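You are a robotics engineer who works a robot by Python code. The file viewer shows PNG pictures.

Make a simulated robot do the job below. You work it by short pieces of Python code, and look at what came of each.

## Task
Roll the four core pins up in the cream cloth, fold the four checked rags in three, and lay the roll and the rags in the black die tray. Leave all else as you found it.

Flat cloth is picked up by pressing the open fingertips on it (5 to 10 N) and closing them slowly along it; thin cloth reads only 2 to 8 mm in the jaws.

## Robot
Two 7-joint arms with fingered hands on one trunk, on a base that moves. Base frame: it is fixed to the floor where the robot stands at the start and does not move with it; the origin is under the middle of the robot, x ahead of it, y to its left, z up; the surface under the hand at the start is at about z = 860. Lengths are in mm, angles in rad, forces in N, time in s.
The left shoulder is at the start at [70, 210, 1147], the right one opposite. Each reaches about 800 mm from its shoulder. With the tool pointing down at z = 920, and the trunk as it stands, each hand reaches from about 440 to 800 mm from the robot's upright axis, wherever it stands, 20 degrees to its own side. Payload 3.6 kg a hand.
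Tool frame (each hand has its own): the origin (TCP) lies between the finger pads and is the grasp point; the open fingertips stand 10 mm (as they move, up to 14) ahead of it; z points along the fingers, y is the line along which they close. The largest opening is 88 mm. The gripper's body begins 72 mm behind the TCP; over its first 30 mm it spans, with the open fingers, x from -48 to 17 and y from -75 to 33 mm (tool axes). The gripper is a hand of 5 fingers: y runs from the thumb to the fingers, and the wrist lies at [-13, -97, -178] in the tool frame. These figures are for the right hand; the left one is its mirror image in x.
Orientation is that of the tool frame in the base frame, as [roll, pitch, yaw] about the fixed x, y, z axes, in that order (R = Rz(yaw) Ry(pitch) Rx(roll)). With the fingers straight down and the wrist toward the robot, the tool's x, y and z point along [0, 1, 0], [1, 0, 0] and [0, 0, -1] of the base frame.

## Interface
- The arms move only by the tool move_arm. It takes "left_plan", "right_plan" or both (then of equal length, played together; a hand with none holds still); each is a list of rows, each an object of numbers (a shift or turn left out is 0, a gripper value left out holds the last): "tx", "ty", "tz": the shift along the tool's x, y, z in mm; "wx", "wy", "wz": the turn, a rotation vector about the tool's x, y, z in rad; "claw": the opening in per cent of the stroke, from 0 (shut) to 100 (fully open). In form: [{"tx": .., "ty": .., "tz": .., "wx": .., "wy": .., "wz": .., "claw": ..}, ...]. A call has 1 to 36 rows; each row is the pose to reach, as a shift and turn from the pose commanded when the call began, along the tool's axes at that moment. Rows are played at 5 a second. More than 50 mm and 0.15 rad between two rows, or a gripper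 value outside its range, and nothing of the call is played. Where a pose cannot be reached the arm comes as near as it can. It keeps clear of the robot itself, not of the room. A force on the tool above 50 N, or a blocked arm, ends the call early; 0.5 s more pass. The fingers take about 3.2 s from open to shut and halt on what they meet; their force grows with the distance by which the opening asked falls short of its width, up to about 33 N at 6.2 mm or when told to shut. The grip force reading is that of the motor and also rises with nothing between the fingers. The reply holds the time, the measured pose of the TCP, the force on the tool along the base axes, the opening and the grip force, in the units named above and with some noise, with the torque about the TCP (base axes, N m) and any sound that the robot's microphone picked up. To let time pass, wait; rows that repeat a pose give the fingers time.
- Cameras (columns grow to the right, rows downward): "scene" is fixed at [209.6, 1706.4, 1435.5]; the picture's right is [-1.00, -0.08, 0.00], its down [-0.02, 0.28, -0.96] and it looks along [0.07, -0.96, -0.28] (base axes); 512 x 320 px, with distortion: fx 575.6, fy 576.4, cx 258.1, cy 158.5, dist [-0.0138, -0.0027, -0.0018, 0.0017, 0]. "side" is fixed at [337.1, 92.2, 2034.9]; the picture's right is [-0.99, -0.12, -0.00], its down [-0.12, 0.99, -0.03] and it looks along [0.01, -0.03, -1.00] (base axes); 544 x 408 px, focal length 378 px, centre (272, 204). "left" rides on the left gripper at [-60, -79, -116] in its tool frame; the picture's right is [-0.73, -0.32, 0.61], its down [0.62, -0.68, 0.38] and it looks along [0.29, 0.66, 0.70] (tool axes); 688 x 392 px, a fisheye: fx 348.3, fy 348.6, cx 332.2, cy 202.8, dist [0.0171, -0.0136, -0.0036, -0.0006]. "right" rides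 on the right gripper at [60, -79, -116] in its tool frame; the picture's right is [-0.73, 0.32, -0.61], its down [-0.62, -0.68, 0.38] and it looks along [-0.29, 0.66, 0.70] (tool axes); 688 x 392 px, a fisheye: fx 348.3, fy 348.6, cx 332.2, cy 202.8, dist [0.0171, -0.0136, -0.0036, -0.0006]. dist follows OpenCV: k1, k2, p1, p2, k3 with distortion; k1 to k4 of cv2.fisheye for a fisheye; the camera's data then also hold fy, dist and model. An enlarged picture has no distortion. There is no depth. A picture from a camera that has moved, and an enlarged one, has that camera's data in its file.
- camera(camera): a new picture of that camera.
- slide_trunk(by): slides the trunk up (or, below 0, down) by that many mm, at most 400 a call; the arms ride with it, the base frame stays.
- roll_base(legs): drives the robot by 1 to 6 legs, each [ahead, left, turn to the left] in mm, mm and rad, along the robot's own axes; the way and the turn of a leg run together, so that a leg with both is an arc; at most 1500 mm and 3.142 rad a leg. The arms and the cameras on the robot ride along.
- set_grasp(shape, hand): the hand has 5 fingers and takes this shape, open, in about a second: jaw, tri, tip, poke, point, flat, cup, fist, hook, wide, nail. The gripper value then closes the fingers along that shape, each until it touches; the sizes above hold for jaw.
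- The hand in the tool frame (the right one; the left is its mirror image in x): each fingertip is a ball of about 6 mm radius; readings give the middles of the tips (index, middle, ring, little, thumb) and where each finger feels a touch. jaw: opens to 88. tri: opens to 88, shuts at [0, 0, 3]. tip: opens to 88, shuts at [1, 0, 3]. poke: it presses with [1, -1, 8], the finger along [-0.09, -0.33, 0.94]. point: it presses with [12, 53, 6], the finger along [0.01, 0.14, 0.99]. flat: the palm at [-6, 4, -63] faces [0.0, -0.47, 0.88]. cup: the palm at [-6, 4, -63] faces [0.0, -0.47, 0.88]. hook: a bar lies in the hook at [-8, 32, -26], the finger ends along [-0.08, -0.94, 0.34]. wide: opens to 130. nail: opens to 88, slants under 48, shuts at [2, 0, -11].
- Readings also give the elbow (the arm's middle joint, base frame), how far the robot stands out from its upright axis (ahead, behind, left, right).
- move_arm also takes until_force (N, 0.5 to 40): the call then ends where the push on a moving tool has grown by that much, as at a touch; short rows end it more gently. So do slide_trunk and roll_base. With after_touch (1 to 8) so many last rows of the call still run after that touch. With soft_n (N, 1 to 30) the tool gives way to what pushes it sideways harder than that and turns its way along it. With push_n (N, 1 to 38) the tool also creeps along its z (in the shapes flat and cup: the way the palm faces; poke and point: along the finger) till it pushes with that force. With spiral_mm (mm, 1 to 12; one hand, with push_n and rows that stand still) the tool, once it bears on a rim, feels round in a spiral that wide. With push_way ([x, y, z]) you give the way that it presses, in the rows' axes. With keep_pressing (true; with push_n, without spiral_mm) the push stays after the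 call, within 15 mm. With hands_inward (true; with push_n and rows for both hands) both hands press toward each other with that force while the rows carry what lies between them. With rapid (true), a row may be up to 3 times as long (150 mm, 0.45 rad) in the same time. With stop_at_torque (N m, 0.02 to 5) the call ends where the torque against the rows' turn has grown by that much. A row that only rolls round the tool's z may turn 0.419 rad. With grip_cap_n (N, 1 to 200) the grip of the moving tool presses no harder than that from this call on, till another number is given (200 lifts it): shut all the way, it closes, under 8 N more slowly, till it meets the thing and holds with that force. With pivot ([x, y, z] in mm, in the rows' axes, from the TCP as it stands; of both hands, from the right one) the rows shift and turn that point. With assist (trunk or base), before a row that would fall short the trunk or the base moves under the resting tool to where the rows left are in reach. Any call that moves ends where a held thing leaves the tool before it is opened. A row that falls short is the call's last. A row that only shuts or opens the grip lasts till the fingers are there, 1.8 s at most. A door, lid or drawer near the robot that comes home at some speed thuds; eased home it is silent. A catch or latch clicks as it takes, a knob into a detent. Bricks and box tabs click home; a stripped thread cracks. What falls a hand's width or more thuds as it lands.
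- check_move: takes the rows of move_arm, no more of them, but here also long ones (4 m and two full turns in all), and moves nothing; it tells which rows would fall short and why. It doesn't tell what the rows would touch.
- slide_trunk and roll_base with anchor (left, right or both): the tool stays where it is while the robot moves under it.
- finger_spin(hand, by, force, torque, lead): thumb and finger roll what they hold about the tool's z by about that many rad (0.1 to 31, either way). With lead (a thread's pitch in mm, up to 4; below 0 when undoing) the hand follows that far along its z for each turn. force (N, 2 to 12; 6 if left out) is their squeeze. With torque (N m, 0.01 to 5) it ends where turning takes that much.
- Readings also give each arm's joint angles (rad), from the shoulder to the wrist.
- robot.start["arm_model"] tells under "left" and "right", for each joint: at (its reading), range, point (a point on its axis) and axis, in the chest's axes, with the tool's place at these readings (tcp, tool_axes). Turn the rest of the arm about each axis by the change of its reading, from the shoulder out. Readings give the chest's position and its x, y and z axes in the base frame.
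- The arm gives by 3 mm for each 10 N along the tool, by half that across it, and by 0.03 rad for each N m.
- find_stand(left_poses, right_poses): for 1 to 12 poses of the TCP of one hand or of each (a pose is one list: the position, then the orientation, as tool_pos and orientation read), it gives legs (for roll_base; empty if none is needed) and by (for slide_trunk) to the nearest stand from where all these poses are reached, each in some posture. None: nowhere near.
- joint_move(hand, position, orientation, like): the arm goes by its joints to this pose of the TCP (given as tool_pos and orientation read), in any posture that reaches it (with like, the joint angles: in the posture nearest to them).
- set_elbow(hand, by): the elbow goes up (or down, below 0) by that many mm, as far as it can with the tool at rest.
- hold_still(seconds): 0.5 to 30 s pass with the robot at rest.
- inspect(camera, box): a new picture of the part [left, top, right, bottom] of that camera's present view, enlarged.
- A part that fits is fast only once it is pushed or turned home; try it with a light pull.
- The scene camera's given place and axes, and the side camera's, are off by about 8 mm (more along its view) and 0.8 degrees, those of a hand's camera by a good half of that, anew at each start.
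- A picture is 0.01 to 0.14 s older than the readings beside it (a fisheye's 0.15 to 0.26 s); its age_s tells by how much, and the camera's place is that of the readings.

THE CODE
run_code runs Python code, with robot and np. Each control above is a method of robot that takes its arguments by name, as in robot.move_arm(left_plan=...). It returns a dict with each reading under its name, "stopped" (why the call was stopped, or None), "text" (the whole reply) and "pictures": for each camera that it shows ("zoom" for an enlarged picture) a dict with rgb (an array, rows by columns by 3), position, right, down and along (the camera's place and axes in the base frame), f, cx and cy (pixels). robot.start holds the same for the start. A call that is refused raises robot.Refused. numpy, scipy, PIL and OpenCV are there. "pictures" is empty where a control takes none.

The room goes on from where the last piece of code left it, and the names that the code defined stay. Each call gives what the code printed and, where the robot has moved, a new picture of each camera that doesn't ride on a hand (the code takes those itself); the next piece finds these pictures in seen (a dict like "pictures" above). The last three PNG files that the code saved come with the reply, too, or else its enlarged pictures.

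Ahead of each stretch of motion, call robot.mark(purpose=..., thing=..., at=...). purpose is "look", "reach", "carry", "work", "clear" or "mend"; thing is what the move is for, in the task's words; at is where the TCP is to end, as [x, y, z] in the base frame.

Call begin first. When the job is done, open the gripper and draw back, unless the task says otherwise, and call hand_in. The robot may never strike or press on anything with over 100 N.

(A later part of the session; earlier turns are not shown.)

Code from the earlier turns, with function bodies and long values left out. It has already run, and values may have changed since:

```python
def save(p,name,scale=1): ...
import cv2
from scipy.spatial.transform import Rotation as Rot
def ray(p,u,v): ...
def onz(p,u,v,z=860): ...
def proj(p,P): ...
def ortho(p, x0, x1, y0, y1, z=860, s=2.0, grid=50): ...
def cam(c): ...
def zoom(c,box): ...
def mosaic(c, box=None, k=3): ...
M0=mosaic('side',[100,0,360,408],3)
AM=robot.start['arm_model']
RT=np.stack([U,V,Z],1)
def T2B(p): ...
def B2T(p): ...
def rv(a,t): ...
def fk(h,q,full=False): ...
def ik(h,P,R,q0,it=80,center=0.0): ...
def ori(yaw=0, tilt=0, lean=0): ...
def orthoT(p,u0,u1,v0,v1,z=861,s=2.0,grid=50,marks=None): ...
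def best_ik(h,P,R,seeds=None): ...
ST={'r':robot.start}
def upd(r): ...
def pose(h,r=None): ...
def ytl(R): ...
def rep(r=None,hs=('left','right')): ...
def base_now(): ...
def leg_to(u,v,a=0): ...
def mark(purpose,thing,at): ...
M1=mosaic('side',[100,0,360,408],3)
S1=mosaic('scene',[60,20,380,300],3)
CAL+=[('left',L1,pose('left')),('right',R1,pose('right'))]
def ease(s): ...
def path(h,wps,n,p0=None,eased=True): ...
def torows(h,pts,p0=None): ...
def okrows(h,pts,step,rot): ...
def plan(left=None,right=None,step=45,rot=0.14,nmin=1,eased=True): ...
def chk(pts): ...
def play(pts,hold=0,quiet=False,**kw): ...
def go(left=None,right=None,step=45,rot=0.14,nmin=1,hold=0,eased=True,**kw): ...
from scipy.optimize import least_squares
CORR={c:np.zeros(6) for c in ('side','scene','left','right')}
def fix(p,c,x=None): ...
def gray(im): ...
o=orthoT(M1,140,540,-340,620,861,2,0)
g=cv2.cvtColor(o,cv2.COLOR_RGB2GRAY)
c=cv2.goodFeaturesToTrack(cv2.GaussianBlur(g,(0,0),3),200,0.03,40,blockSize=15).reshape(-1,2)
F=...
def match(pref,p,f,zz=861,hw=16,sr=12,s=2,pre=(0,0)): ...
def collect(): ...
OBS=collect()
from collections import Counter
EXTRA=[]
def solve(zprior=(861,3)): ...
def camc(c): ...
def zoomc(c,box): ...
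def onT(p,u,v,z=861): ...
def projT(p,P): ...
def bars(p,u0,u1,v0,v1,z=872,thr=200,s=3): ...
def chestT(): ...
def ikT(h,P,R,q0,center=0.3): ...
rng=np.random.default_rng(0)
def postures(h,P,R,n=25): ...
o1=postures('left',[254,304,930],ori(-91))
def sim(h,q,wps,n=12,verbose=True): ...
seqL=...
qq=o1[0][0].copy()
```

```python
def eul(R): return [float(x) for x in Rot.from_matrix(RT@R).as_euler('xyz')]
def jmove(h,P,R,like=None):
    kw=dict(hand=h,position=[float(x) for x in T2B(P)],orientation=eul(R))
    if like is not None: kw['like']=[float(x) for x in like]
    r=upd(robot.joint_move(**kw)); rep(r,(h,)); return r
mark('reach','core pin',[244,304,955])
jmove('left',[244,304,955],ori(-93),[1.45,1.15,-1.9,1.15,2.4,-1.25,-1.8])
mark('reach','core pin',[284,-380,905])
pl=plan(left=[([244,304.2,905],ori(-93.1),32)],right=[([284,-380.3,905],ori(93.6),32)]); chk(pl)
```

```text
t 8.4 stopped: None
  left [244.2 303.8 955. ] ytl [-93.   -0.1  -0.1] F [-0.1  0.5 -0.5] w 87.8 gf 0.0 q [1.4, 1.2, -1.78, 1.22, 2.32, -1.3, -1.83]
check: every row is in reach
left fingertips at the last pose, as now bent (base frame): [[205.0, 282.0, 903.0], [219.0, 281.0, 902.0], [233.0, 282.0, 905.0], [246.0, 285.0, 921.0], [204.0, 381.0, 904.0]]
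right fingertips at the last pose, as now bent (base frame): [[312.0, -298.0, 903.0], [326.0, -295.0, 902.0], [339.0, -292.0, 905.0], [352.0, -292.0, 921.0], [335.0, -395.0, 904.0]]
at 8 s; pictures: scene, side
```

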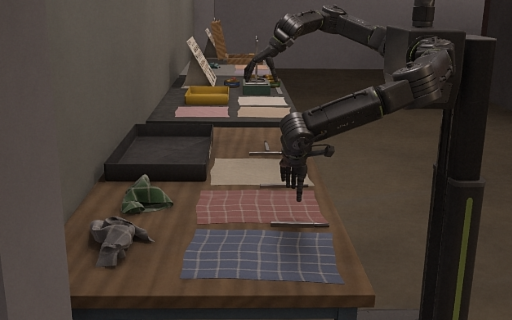

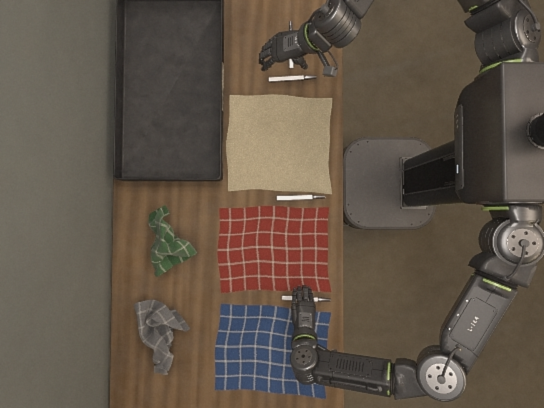

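```python
CAL.append(('left',cam('left'),pose('left')))
r=play(pl); print(r['left_fingertips'],r['right_fingertips'])
CAL.append(('left',cam('left'),pose('left'))); CAL.append(('right',cam('right'),pose('right')))
a=orthoT(fix(CAL[-2][1],'left'),150,380,220,380,872,3,25); b=orthoT(fix(CAL[-1][1],'right'),180,410,-460,-300,872,3,25)
save(np.hstack([a,b]),'a.png'); save(np.vstack([CAL[-2][1]['rgb'],CAL[-1][1]['rgb']]),'b.png',1.5)
```

```text
t 12.4 stopped: None
  left [244.2 303.7 905.1] ytl [-92.9  -0.   -0.1] F [-0.7 -0.   0.2] w 28.9 gf 0.0 q [1.28, 1.13, -1.77, 1.11, 2.35, -1.24, -1.93]
  right [ 284.2 -380.3  904.8] ytl [93.5  0.1 -0.1] F [-0.1  0.3  0.4] w 27.4 gf 0.0 q [1.32, 0.95, -1.78, 1.33, 2.25, -1.01, -1.58]
  | left joints allow a turn about the tool's z of: [0.349, -1.047] | right joints allow a turn about the tool's z of: [0.698, -0.873]
[[-5.1, 20.3, 3.9], [9.9, 20.4, 2.7], [23.5, 19.6, 0.3], [36.4, 23.6, -10.0], [0.1, -19.9, 1.8]] [[4.8, 20.1, 3.5], [-9.3, 20.6, 3.7], [-22.6, 20.4, -0.1], [-36.0, 23.1, -9.7], [-0.2, -21.5, 1.7]]
at 12 s; pictures: scene, side, a.png, b.png
```

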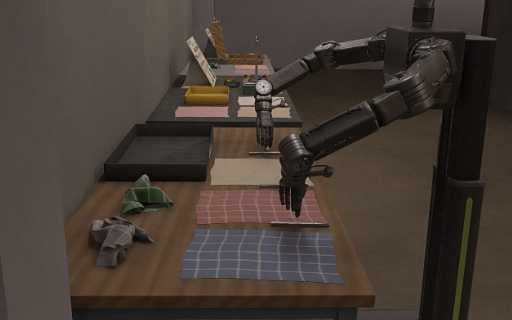

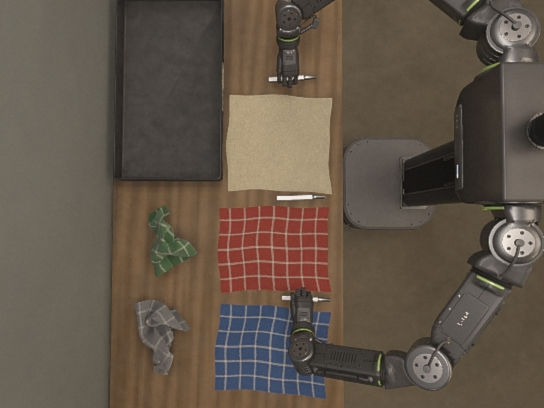

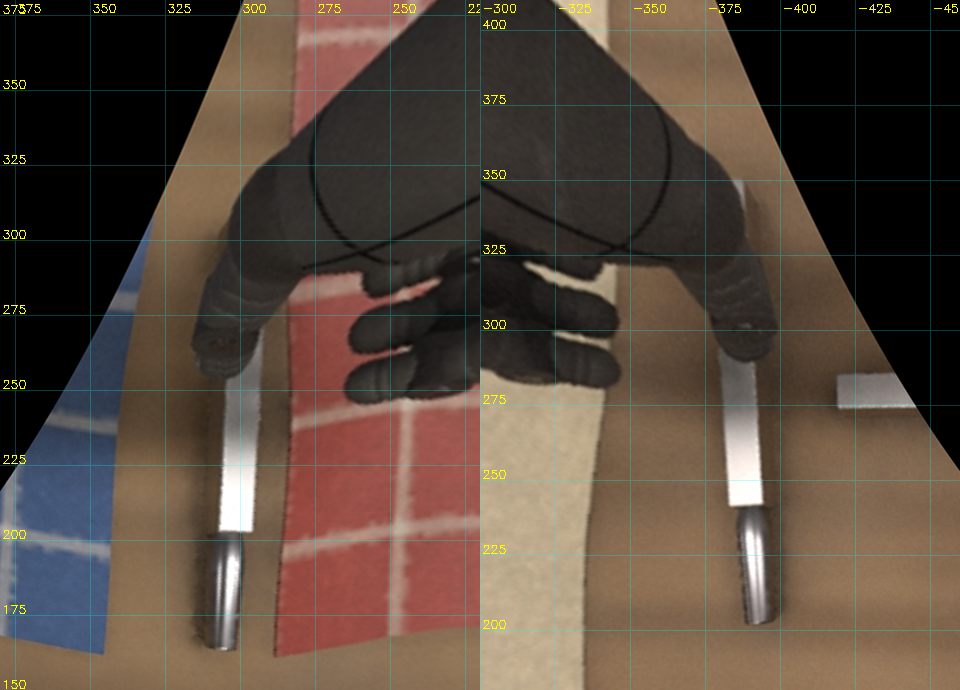

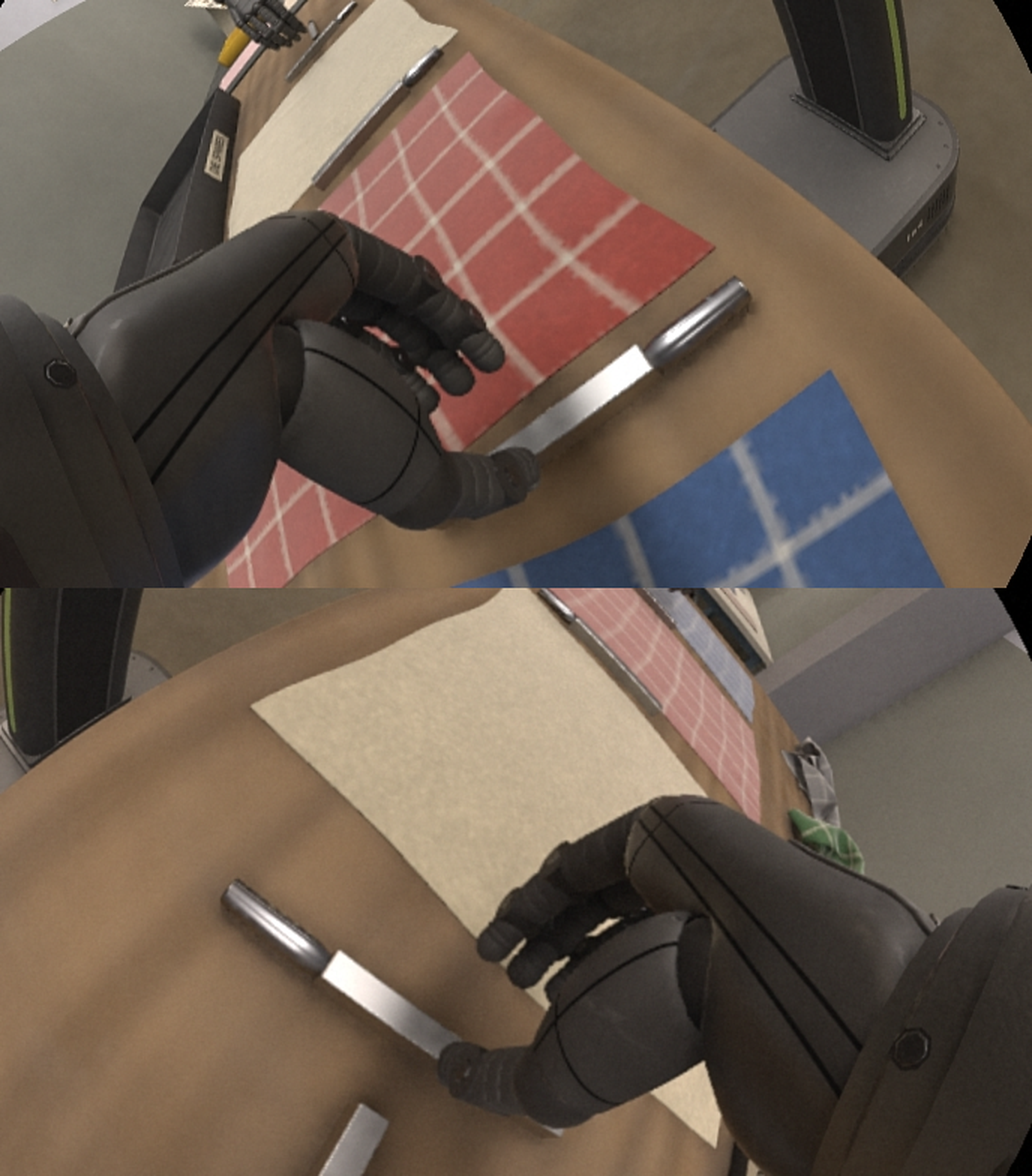

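```python
M2=mosaic('side',[100,0,360,408],3)
def feats(M,box,n=200):
    u0,u1,v0,v1=box
    o=orthoT(M,u0,u1,v0,v1,861,2,0); g=cv2.cvtColor(o,cv2.COLOR_RGB2GRAY)
    c=cv2.goodFeaturesToTrack(cv2.GaussianBlur(g,(0,0),3),n,0.05,40,blockSize=15).reshape(-1,2)
    return [(u1-y/2,v1-x/2) for x,y in c]
# extra features: near corners and checks hidden in M1 but seen in M0
F2=[(168,285),(167,347),(213,243),(258,245),(208,378),(252,376),(160,-317),(163,-17),(212,196),(214,424)]
nF=len(F); F=F+F2
def collect2():
    obs=[]
    for k,f in enumerate(F):
        Mref=M1 if k<nF else M0
        obs.append(('side',Mref,k,proj(Mref,T2B([f[0],f[1],861]))[0],1.0))
        Mf=fix(Mref,'side'); ff=onT(Mf,*obs[-1][3])[:2]
        m=match(Mf,fix(S1,'scene'),ff,sr=8)
        if m is not None: obs.append(('scene',S1,k,m,1.0))
        for h,p,_ in CAL:
            pf=fix(p,h)
            if np.linalg.norm(B2T(pf['position'])[:2]-ff)/(pf['position'][2]-861)>1.7: continue
            m=match(Mf,pf,ff,sr=9)
            if m is not None: obs.append((h,p,k,m,0.5))
    return obs
OBS=collect2(); print(Counter((o[0],id(o[1])) for o in OBS))
sol=solve()
print(bars(fix(M0,'side'),140,400,-600,350,thr=170))
a=orthoT(fix(CAL[-2][1],'left'),150,380,220,380,872,3,25); b=orthoT(fix(CAL[-1][1],'right'),180,410,-460,-300,872,3,25)
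a2=orthoT(fix(M0,'side'),150,380,220,380,872,3,25); b2=orthoT(fix(M0,'side'),180,410,-460,-300,872,3,25)
save(np.hstack([a,a2,b,b2]),'a.png')
```

```text
Counter({('side', 139819304385216): 84, ('scene', 139819316803904): 70, ('left', 139819316946496): 67, ('left', 139819316800576): 18, ('left', 139819316802368): 16, ('right', 139819295013376): 10, ('side', 139819388440128): 10, ('left', 139819295149376): 7, ('right', 139819294931840): 1})
side [ 0.8 -1.1 -6.2  2.6  6.4 -3.8]
scene [ 12.    4.5   1.8   8.9  -3.1 -15.4]
left [ 4.3 -2.6 -3.9  2.3 10.9 -1.6]
right [-0.2 -1.5 -3.7 -0.2 -0.8 -4. ]
z 859.7837416103116 rms [0.11, 0.19, 0.18, 0.25, 0.24, 0.84, 1.76, 0.28, 0.21]
mean shift [-9.3 -2.7]
[(282.1, -462.0, 89.2, 10.5, 90.9), (254.0, 300.1, 108.3, 11.0, -3.0), (270.7, -9.9, 108.5, 11.4, 1.7), (297.2, -383.4, 108.0, 11.3, 3.8)]
at 12 s; pictures: a.png
```

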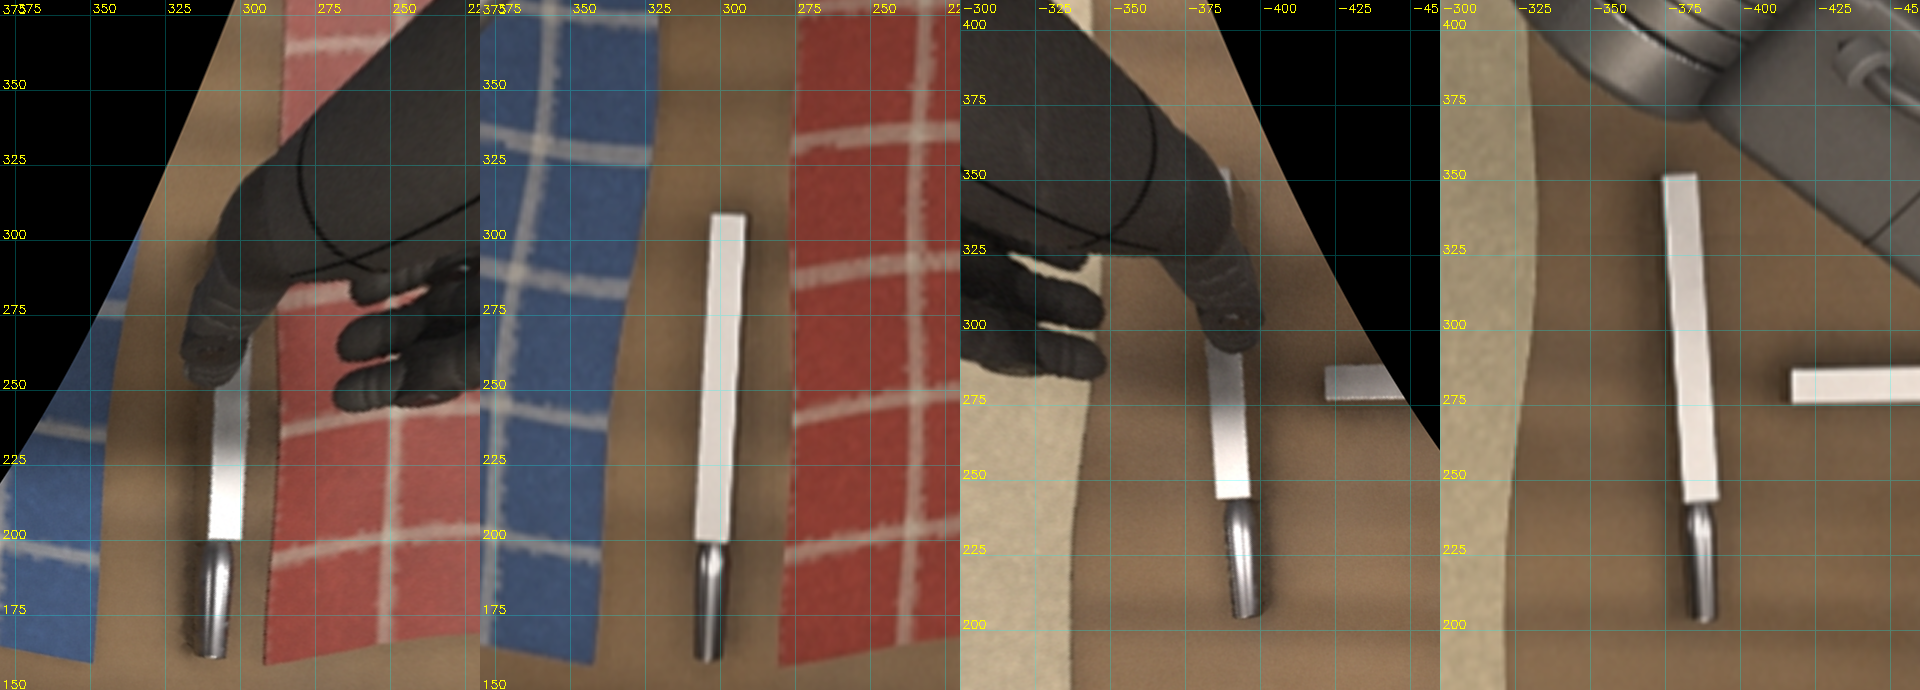

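```python
mark('reach','core pin',[281,-386.5,869])
go(left=[([241,301.5,882],ori(-93))],right=[([281,-386.5,878],ori(93.7))],step=16,quiet=True)
go(left=[([241,301.5,872.5],ori(-93))],right=[([281,-386.5,864],ori(93.7))],step=2.5,eased=False,until_force=3)
print(ST['r']['left_fingertips'],ST['r']['right_fingertips'])
def both(name='b.png',s=1.5): 
    a,b=camc('left'),camc('right'); save(np.vstack([a['rgb'],b['rgb']]),name,s); return a,b
a,b=both()
```

```text
t 15.2 stopped: stopped in row 6 (right hand): the force on the tool changed by as much as was asked; the commanded pose now lies on the row's line, as far along as the tool got
  left [241.2 301.6 876.6] ytl [-92.9   0.4   0.2] F [-0.8  0.4  0. ] w 28.9 gf 0.1 q [1.2, 1.1, -1.76, 1.07, 2.37, -1.2, -1.97]
  right [ 280.6 -386.6  869.8] ytl [93.5 -0.   0.2] F [ 0.   0.9 -0.1] w 28.1 gf 0.0 q [1.24, 0.91, -1.78, 1.24, 2.28, -0.99, -1.67]
  | left joints allow a turn about the tool's z of: [0.349, -1.047] | right joints allow a turn about the tool's z of: [0.698, -1.047] | stopped in row 6 (right hand): the force on the tool changed by as much as was asked; the commanded pose now lies on the row's line, as far along as the tool got
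[[-5.1, 20.3, 3.9], [9.9, 20.4, 2.7], [23.5, 19.6, 0.3], [36.4, 23.6, -10.0], [0.1, -19.9, 1.8]] [[4.8, 20.1, 3.5], [-9.1, 19.8, 2.3], [-22.6, 20.4, -0.1], [-36.0, 23.1, -9.7], [-0.2, -21.5, 1.7]]
at 15 s; pictures: scene, side, b.png
```

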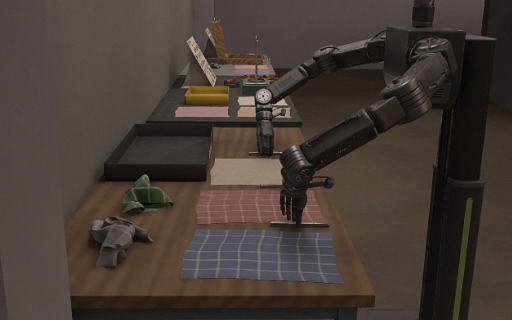

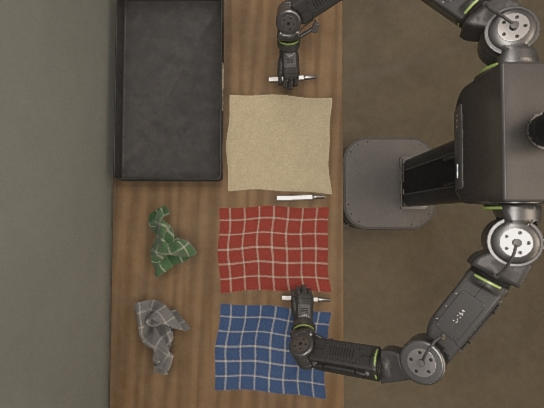

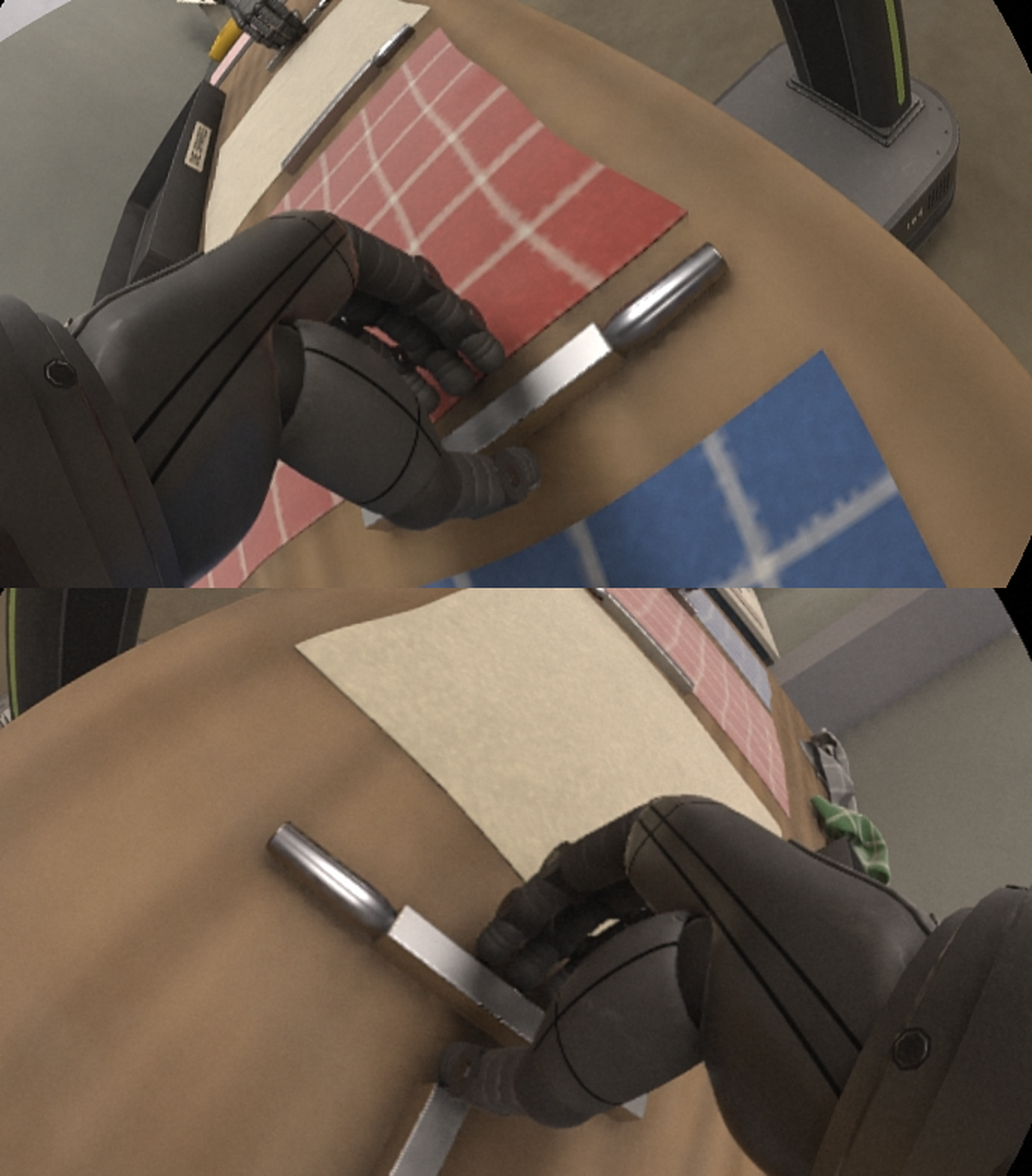

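```python
mark('reach','core pin',[241,301.5,871])
go(left=[([241,301.5,870.8],ori(-93))],right=[([281,-386.3,870.3],ori(93.7))],quiet=True)
r=go(left=[([241,301.5,870.8],ori(-93),0)],right=[([281,-386.3,870.3],ori(93.7),0)],nmin=3,hold=2,grip_cap_n=18)
print(r['left_fingertips'],r['right_fingertips'])
mark('carry','core pin',[281,-386,920])
r=go(left=[([241,301.5,915],ori(-93))],right=[([281,-386.3,915],ori(93.7))],step=20)
print(r['left_fingertips'],r['right_fingertips'])
a,b=both()
```

```text
t 17.3 stopped: None
  left [241.  301.6 870.8] ytl [-92.9  -0.1  -0.3] F [-0.3  0.8  0.3] w 5.2 gf 17.7 q [1.18, 1.08, -1.75, 1.04, 2.38, -1.21, -1.99]
  right [ 281.  -386.5  870. ] ytl [94.   0.1 -0.3] F [-0.2  0.3 -0.4] w 8.5 gf 17.8 q [1.24, 0.91, -1.78, 1.25, 2.27, -0.99, -1.68]
  | left_mean force: [-0.43, 0.27, 0.72] | left_touch: [[-5.9, 4.9, 3.9], [9.1, 4.2, 3.1], [23.2, 2.8, -0.1], -, [0.1, -7.6, 2.4]] | right_mean force: [-0.52, 0.61, -0.11] | right_touch: [[4.8, 5.2, 2.7], [-8.8, 4.9, 2.4], [-22.5, 4.9, -1.3], -, [-0.1, -6.7, 1.8]] | left joints allow a turn about the tool's z of: [0.349, -1.047] | right joints allow a turn about the tool's z of: [0.698, -1.047]
[[-5.3, 8.7, 4.1], [8.7, 7.5, 3.5], [22.8, 7.8, 0.4], [35.8, 3.0, -10.5], [-1.4, -12.4, 3.7]] [[5.1, 8.5, 2.8], [-8.5, 8.8, 2.7], [-22.7, 10.2, 0.3], [-36.0, 6.2, -10.0], [0.5, -10.6, 2.2]]
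t 18.7 stopped: None
  left [240.9 300.8 915. ] ytl [-93.4  -0.2   0.1] F [-0.2  0.1 -1.9] w 2.2 gf 18.4 q [1.26, 1.16, -1.72, 1.17, 2.32, -1.25, -1.9]
  right [ 280.8 -385.9  915.4] ytl [93.5 -0.3 -0.3] F [-0.5  0.4 -1.6] w 6.6 gf 17.9 q [1.32, 0.98, -1.76, 1.36, 2.23, -1.03, -1.57]
  | left_touch: [[-10.8, 2.9, 3.1], [10.4, 3.3, 3.5], [24.3, 4.9, -0.3], -, [-0.6, -9.0, 3.3]] | right_touch: [[4.1, 5.6, 2.9], [-8.7, 4.7, 3.5], [-21.7, 4.0, -1.3], -, [0.4, -5.5, 2.1]] | left joints allow a turn about the tool's z of: [0.524, -1.047] | right joints allow a turn about the tool's z of: [0.698, -0.873]
[[-10.9, 5.5, 3.7], [9.2, 6.6, 3.1], [22.3, 7.7, 0.3], [35.8, 3.0, -10.5], [-0.4, -12.6, 3.7]] [[3.2, 8.6, 3.5], [-10.2, 8.8, 3.7], [-22.2, 8.0, -1.2], [-36.6, 5.0, -9.0], [-0.5, -9.7, 2.4]]
at 19 s; pictures: scene, side, b.png
```

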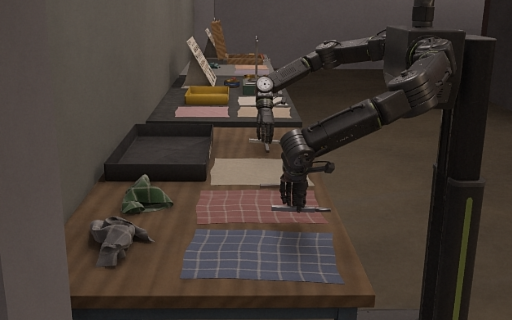

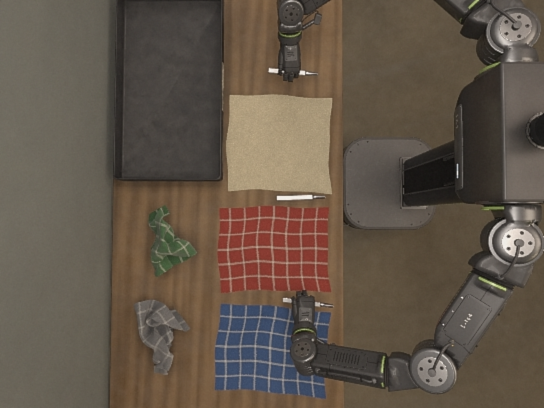

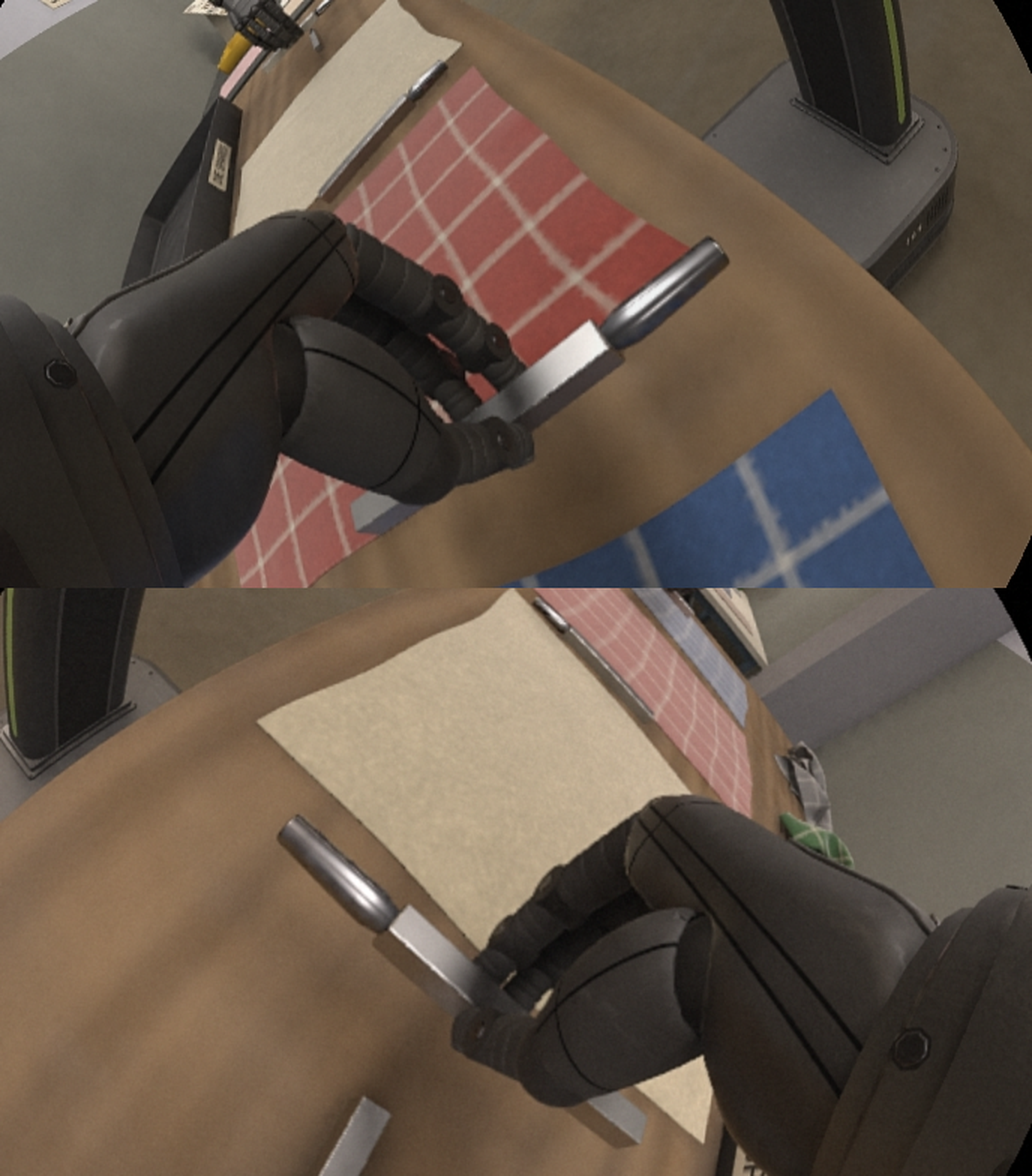

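```python
def sideT(u0,u1,v0,v1,z=861,s=3,grid=25,marks=None,k=None):
    p=fix(robot.start['pictures']['side'],'side')
    uv=projT(p,[[u0,v0,z],[u0,v1,z],[u1,v0,z],[u1,v1,z]])
    l,t=np.maximum(uv.min(0)-3,0); r_,b_=np.minimum(uv.max(0)+3,[544,408])
    if k is None and min(544/(r_-l),408/(b_-t))>=3: pz=zoomc('side',[l,t,r_,b_])
    else: pz=fix(mosaic('side',[int(l),int(t),int(r_),int(b_)],k or 4),'side')
    ST['side']=pz
    return orthoT(pz,u0,u1,v0,v1,z,s,grid,marks)
mark('carry','core pin',[247,-170,872])
pl=plan(right=[([247,-170,895],ori(0))],left=[([270,110,930],ori(-35))],rot=0.13); chk(pl)
r=play(pl); print(r['left_fingertips'],r['right_fingertips'])
save(sideT(130,510,-360,200,885,2.5),'a.png'); a,b=both()
```

```text
check: every row is in reach
left fingertips at the last pose, as now bent (base frame): [[254.0, 129.0, 926.0], [266.0, 146.0, 926.0], [273.0, 158.0, 929.0], [275.0, 172.0, 939.0], [243.0, 147.0, 926.0]]
right fingertips at the last pose, as now bent (base frame): [[272.0, -136.0, 891.0], [274.0, -149.0, 892.0], [274.0, -162.0, 896.0], [273.0, -176.0, 905.0], [254.0, -142.0, 893.0]]
t 22.6 stopped: None
  left [269.8 110.7 929.4] ytl [-34.9   0.1   0.1] F [-0.   0.5 -1.6] w 2.5 gf 18.3 q [1.46, 1.11, -1.96, 1.95, 0.98, -0.54, 0.53]
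  right [ 246.1 -169.9  895.1] ytl [ 0.3 -0.1 -0.1] F [ 0.4  0.2 -1.7] w 6.6 gf 18.2 q [1.14, 0.57, -1.74, 1.98, 0.4, -1.36, 1.63]
  | left_touch: [[-3.0, 5.8, 4.7], [8.4, 4.4, 2.9], [22.2, 1.3, -0.1], -, [-0.2, -7.2, 3.7]] | right_touch: [[3.9, 6.0, 3.0], [-8.6, 4.6, 3.0], [-22.4, 4.3, -0.3], -, [-0.8, -7.4, 1.8]] | left joints allow a turn about the tool's z of: [0.0, -2.618] | right joints allow a turn about the tool's z of: [1.745, -1.047]
[[-2.5, 9.4, 3.5], [9.2, 6.6, 3.1], [23.5, 5.8, 0.5], [35.8, 3.0, -10.5], [-0.5, -10.0, 3.3]] [[4.3, 9.0, 3.5], [-10.2, 8.8, 3.7], [-23.2, 8.7, 0.6], [-36.6, 5.0, -9.0], [-0.9, -9.5, 1.7]]
at 23 s; pictures: scene, side, a.png, b.png
```

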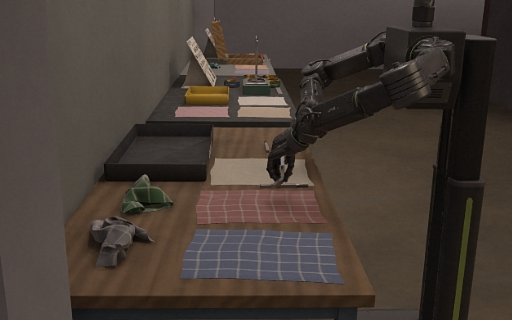

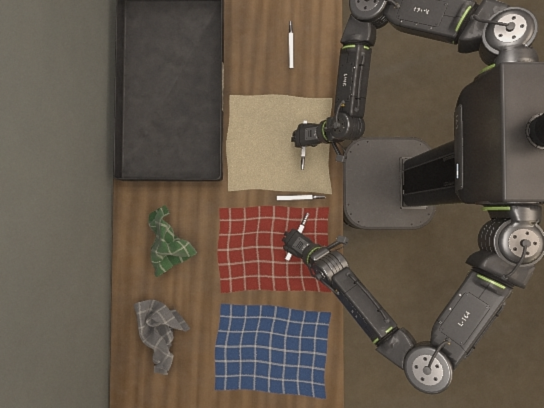

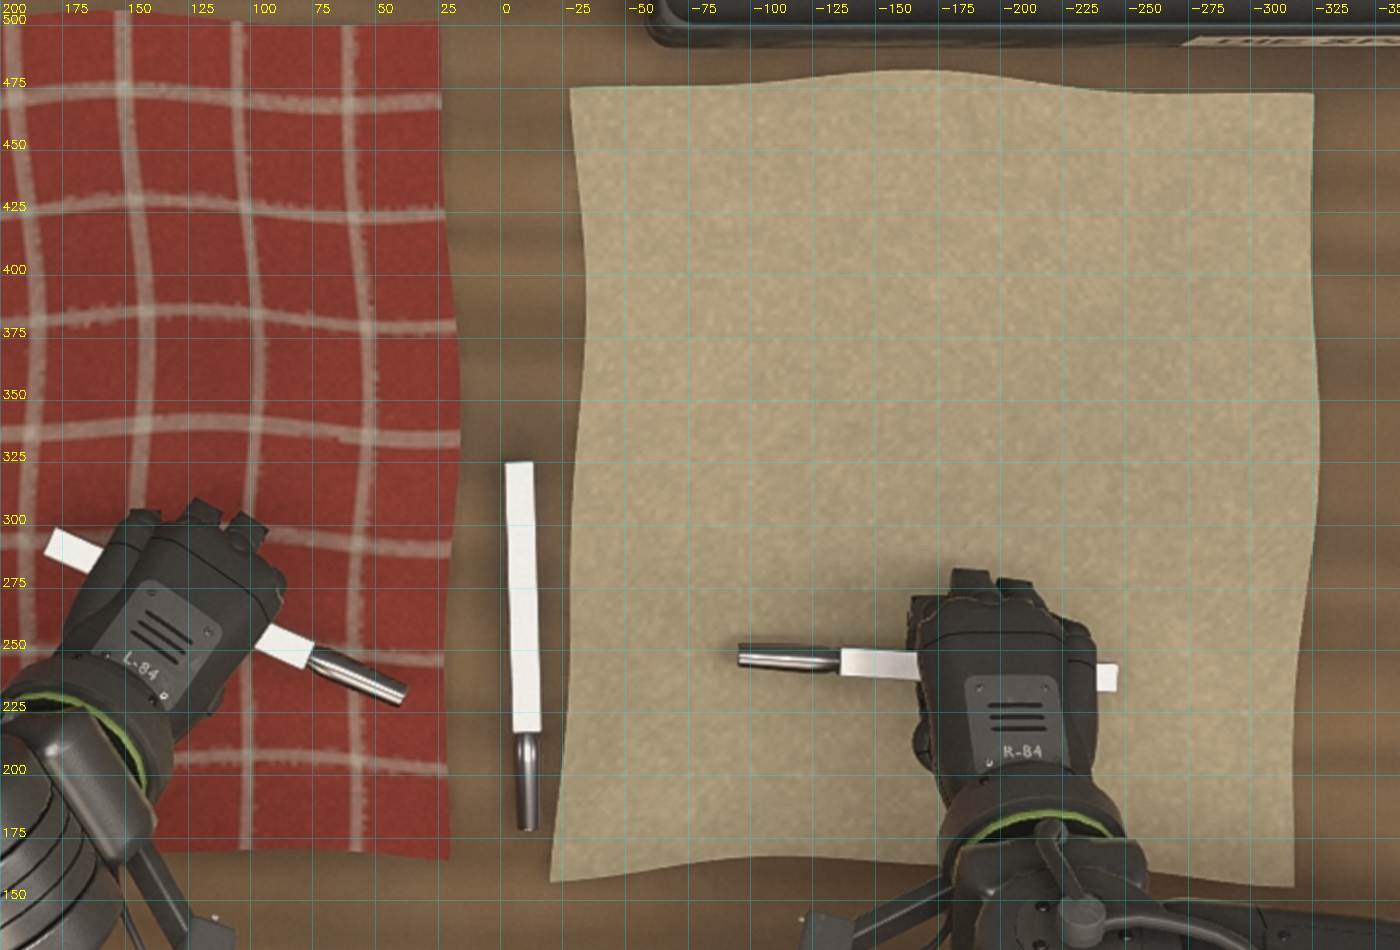

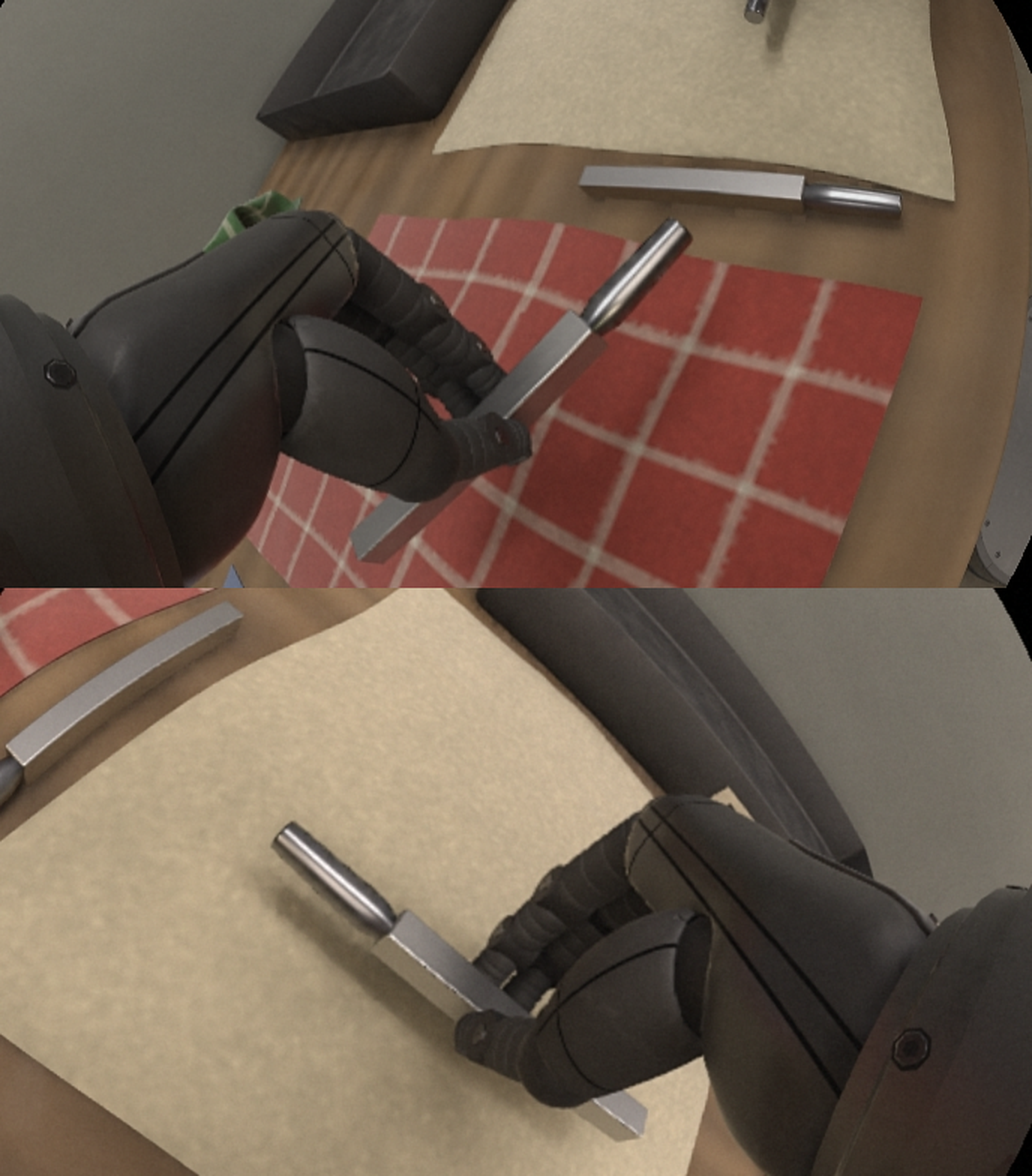

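```python
mark('carry','core pin',[248,-172,872])
go(right=[([248,-172,872.2],ori(3.6))],step=9,quiet=True)
mark('clear','core pin',[248,-172,905])
go(right=[([248,-172,872.2],ori(3.6),28)],nmin=2,hold=1)
pts={'right':path('right',[([248,-172,898],ori(3.6),30),([262,-300,925],ori(2),32),([282,-484,900],ori(0.9),32)],14),
     'left':path('left',[([275,-60,925],ori(-15)),([278,-172,902],ori(-6))],14)}
chk(pts)
mark('carry','core pin',[278,-172,902])
r=play(pts); print(r['left_fingertips'])
save(sideT(130,400,-600,20,880,2.5),'a.png'); a,b=both()
```

```text
t 25.1 stopped: None
  right [ 248.  -171.7  872.1] ytl [3.5 0.2 0.2] F [-0.1  0.  -0.1] w 22.5 gf 0.2 q [1.1, 0.58, -1.75, 1.93, 0.36, -1.26, 1.59]
  | left_touch: [[-6.7, 5.3, 3.9], [7.9, 4.2, 2.7], [23.1, 3.5, 0.4], -, [-0.4, -9.1, 3.1]] | right joints allow a turn about the tool's z of: [0.175, -1.047]
check: every row is in reach
left fingertips at the last pose, as now bent (base frame): [[304.0, -145.0, 897.0], [304.0, -130.0, 898.0], [303.0, -116.0, 901.0], [299.0, -103.0, 911.0], [285.0, -139.0, 899.0]]
right fingertips at the last pose, as now bent (base frame): [[353.0, -442.0, 896.0], [355.0, -456.0, 897.0], [357.0, -470.0, 900.0], [360.0, -482.0, 910.0], [317.0, -451.0, 898.0]]
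t 29.3 stopped: None
  right [ 281.5 -485.   899.4] ytl [1.1 0.1 0.1] F [-0.3 -0.3  0. ] w 27.9 gf 0.0 q [1.22, 1.3, -1.77, 1.8, 0.74, -0.59, 0.97]
  left [ 278.  -174.2  901. ] ytl [-6.  -0.3  0.2] F [-0.3  0.2 -0.9] w 3.1 gf 17.6 q [1.18, 0.2, -1.72, 1.64, 0.5, -1.32, 1.55]
  | left_touch: [[-6.1, 4.3, 4.3], [7.6, 3.0, 2.7], [21.9, 3.4, 0.6], -, [-0.1, -6.7, 2.8]] | left joints allow a turn about the tool's z of: [1.047, -1.222] | right joints allow a turn about the tool's z of: [2.443, -0.175]
[[-4.8, 6.9, 4.0], [9.4, 8.2, 2.7], [23.3, 6.5, 0.5], [35.8, 3.0, -10.5], [-1.2, -11.3, 2.4]]
at 29 s; pictures: scene, side, a.png, b.png
```

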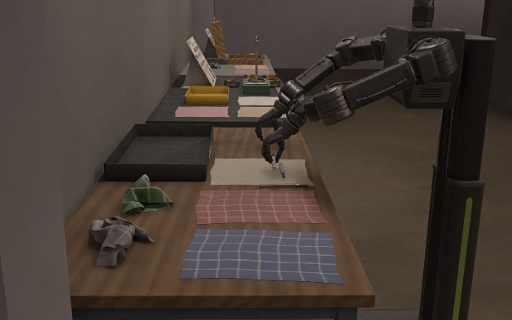

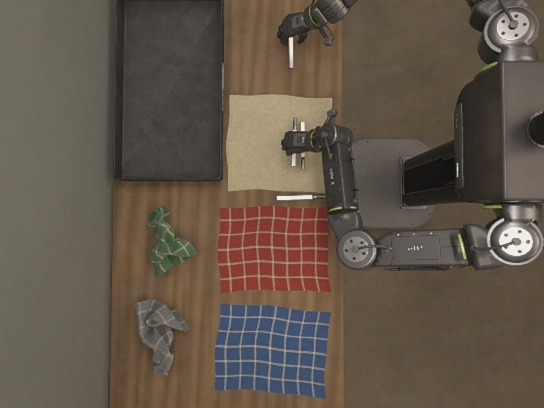

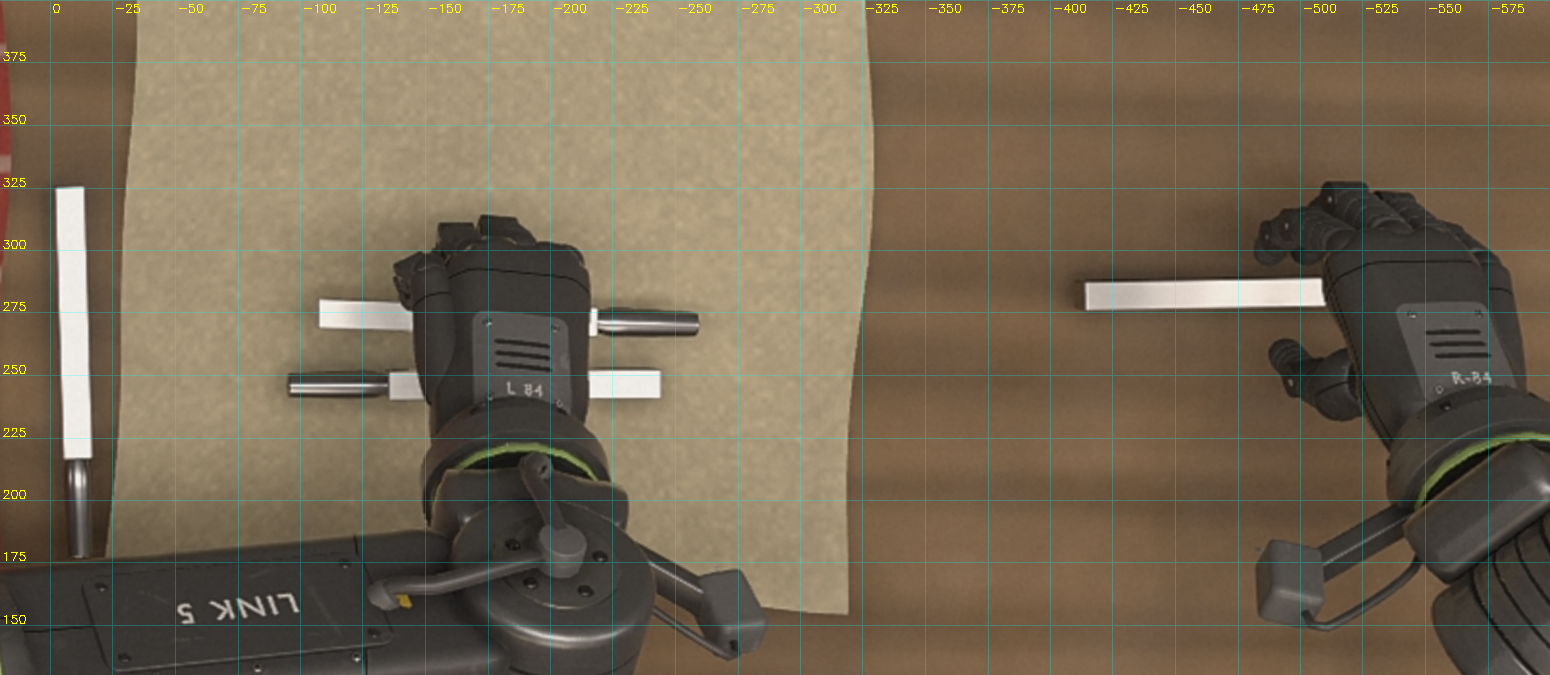

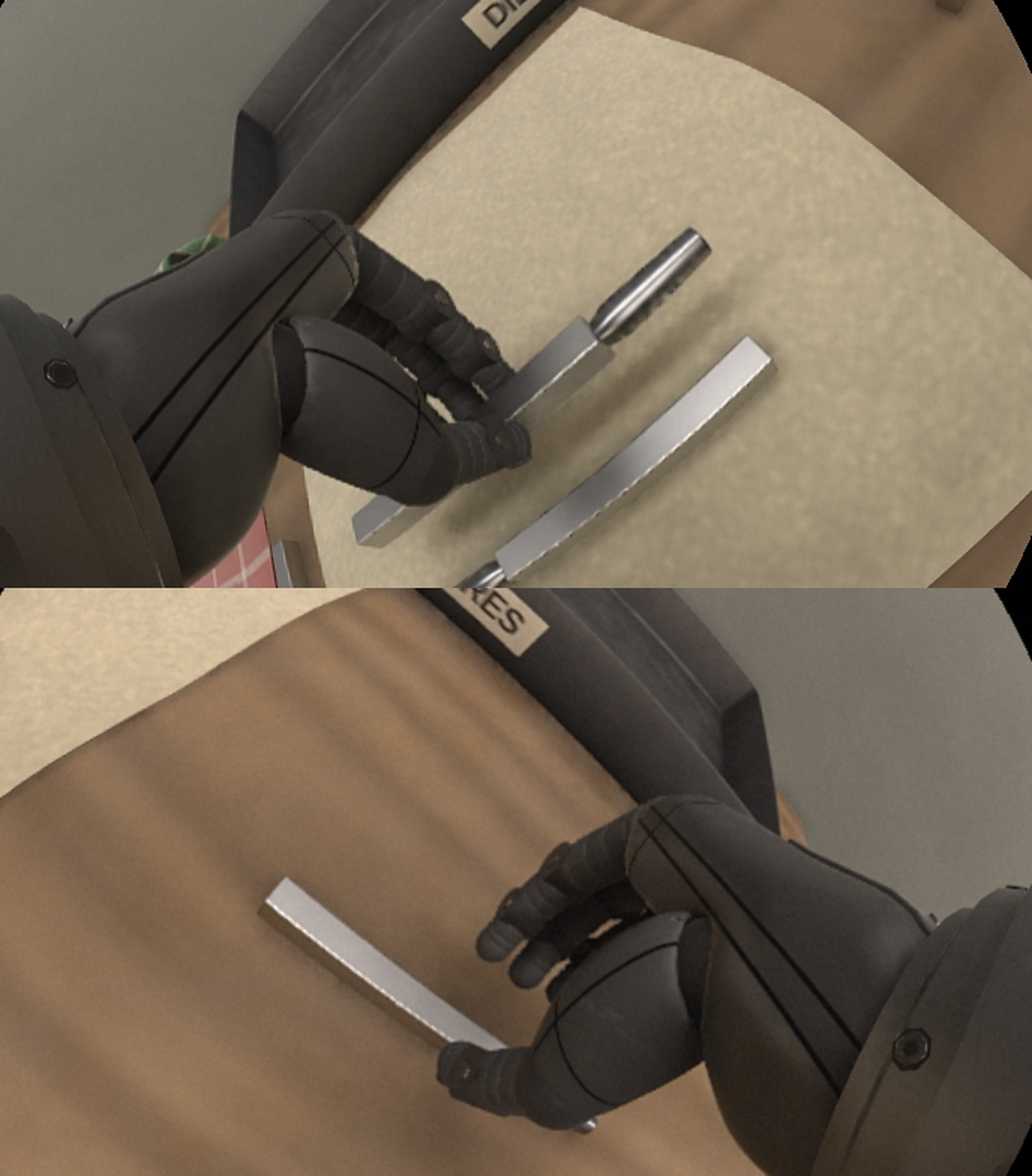

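```python
mark('carry','core pin',[280,-172,873])
go(left=[([280,-172,872.8],ori(-4.3))],right=[([282,-483,870.6],ori(1))],step=10,quiet=True)
r=go(left=[([280,-172,872.8],ori(-4.3),22)],right=[([282,-483,870.6],ori(1),0)],nmin=3,hold=2,grip_cap_n=15)
mark('clear','core pin',[259,-9,900])
pts={'left':path('left',[([280,-172,898],ori(-4.3),23),([272,-90,925],ori(-40),26),([256,-9.5,900],ori(-88.3),26)],16),
     'right':path('right',[([282,-483,905],ori(1)),([265,-400,920],ori(1)),([248,-330,915],ori(2))],16)}
chk(pts)
r=play(pts); print(r['right_fingertips'])
save(sideT(130,400,-500,120,875,2.5),'a.png'); a,b=both()
save(orthoT(a,160,380,-80,60,871,4,10),'c.png')
```

```text
t 33.1 stopped: None
  left [ 280.  -172.5  872.6] ytl [-4.5  0.  -0. ] F [-0.3  0.6  0.2] w 19.6 gf 0.0 q [1.12, 0.18, -1.73, 1.56, 0.45, -1.28, 1.57]
  right [ 281.9 -482.9  870.6] ytl [ 1.1  0.4 -0.2] F [-0.1 -0.1  0.8] w 7.0 gf 14.4 q [1.19, 1.24, -1.81, 1.73, 0.65, -0.54, 1.06]
  | left_mean force: [-0.53, 0.71, 0.22] | right_mean force: [0.05, 0.03, 0.52] | right_touch: [[5.0, 4.4, 2.5], [-8.5, 4.5, 3.3], -, -, [0.9, -7.0, 2.4]] | left joints allow a turn about the tool's z of: [1.047, -1.222] | right joints allow a turn about the tool's z of: [2.443, -0.175]
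check: every row is in reach
left fingertips at the last pose, as now bent (base frame): [[252.0, 4.0, 897.0], [266.0, 6.0, 896.0], [280.0, 9.0, 900.0], [293.0, 9.0, 909.0], [252.0, 36.0, 898.0]]
right fingertips at the last pose, as now bent (base frame): [[293.0, -293.0, 911.0], [295.0, -306.0, 912.0], [298.0, -320.0, 915.0], [294.0, -334.0, 925.0], [273.0, -300.0, 913.0]]
t 37.0 stopped: None
  left [255.3  -8.6 899.7] ytl [-88.   -0.2  -0.1] F [-0.3 -0.5  0.2] w 22.9 gf 0.1 q [1.37, 0.75, -1.89, 1.64, 1.95, -0.65, -0.96]
  right [ 247.8 -329.3  915.2] ytl [ 2.  -0.1  0.3] F [-0.1  0.3 -1.8] w 5.5 gf 14.6 q [1.2, 1.08, -1.75, 2.12, 0.46, -1.02, 1.4]
  | right_touch: [[4.7, 6.1, 3.1], [-9.6, 4.7, 3.1], [-22.0, 3.7, -1.1], -, [-0.1, -7.4, 2.4]] | left joints allow a turn about the tool's z of: [1.745, -0.175] | right joints allow a turn about the tool's z of: [1.745, -0.698]
[[5.2, 8.9, 4.4], [-8.9, 8.8, 3.0], [-21.4, 9.5, -1.6], [-36.0, 4.9, -9.2], [0.2, -10.3, 1.4]]
at 37 s; pictures: scene, side, a.png, b.png, c.png
```

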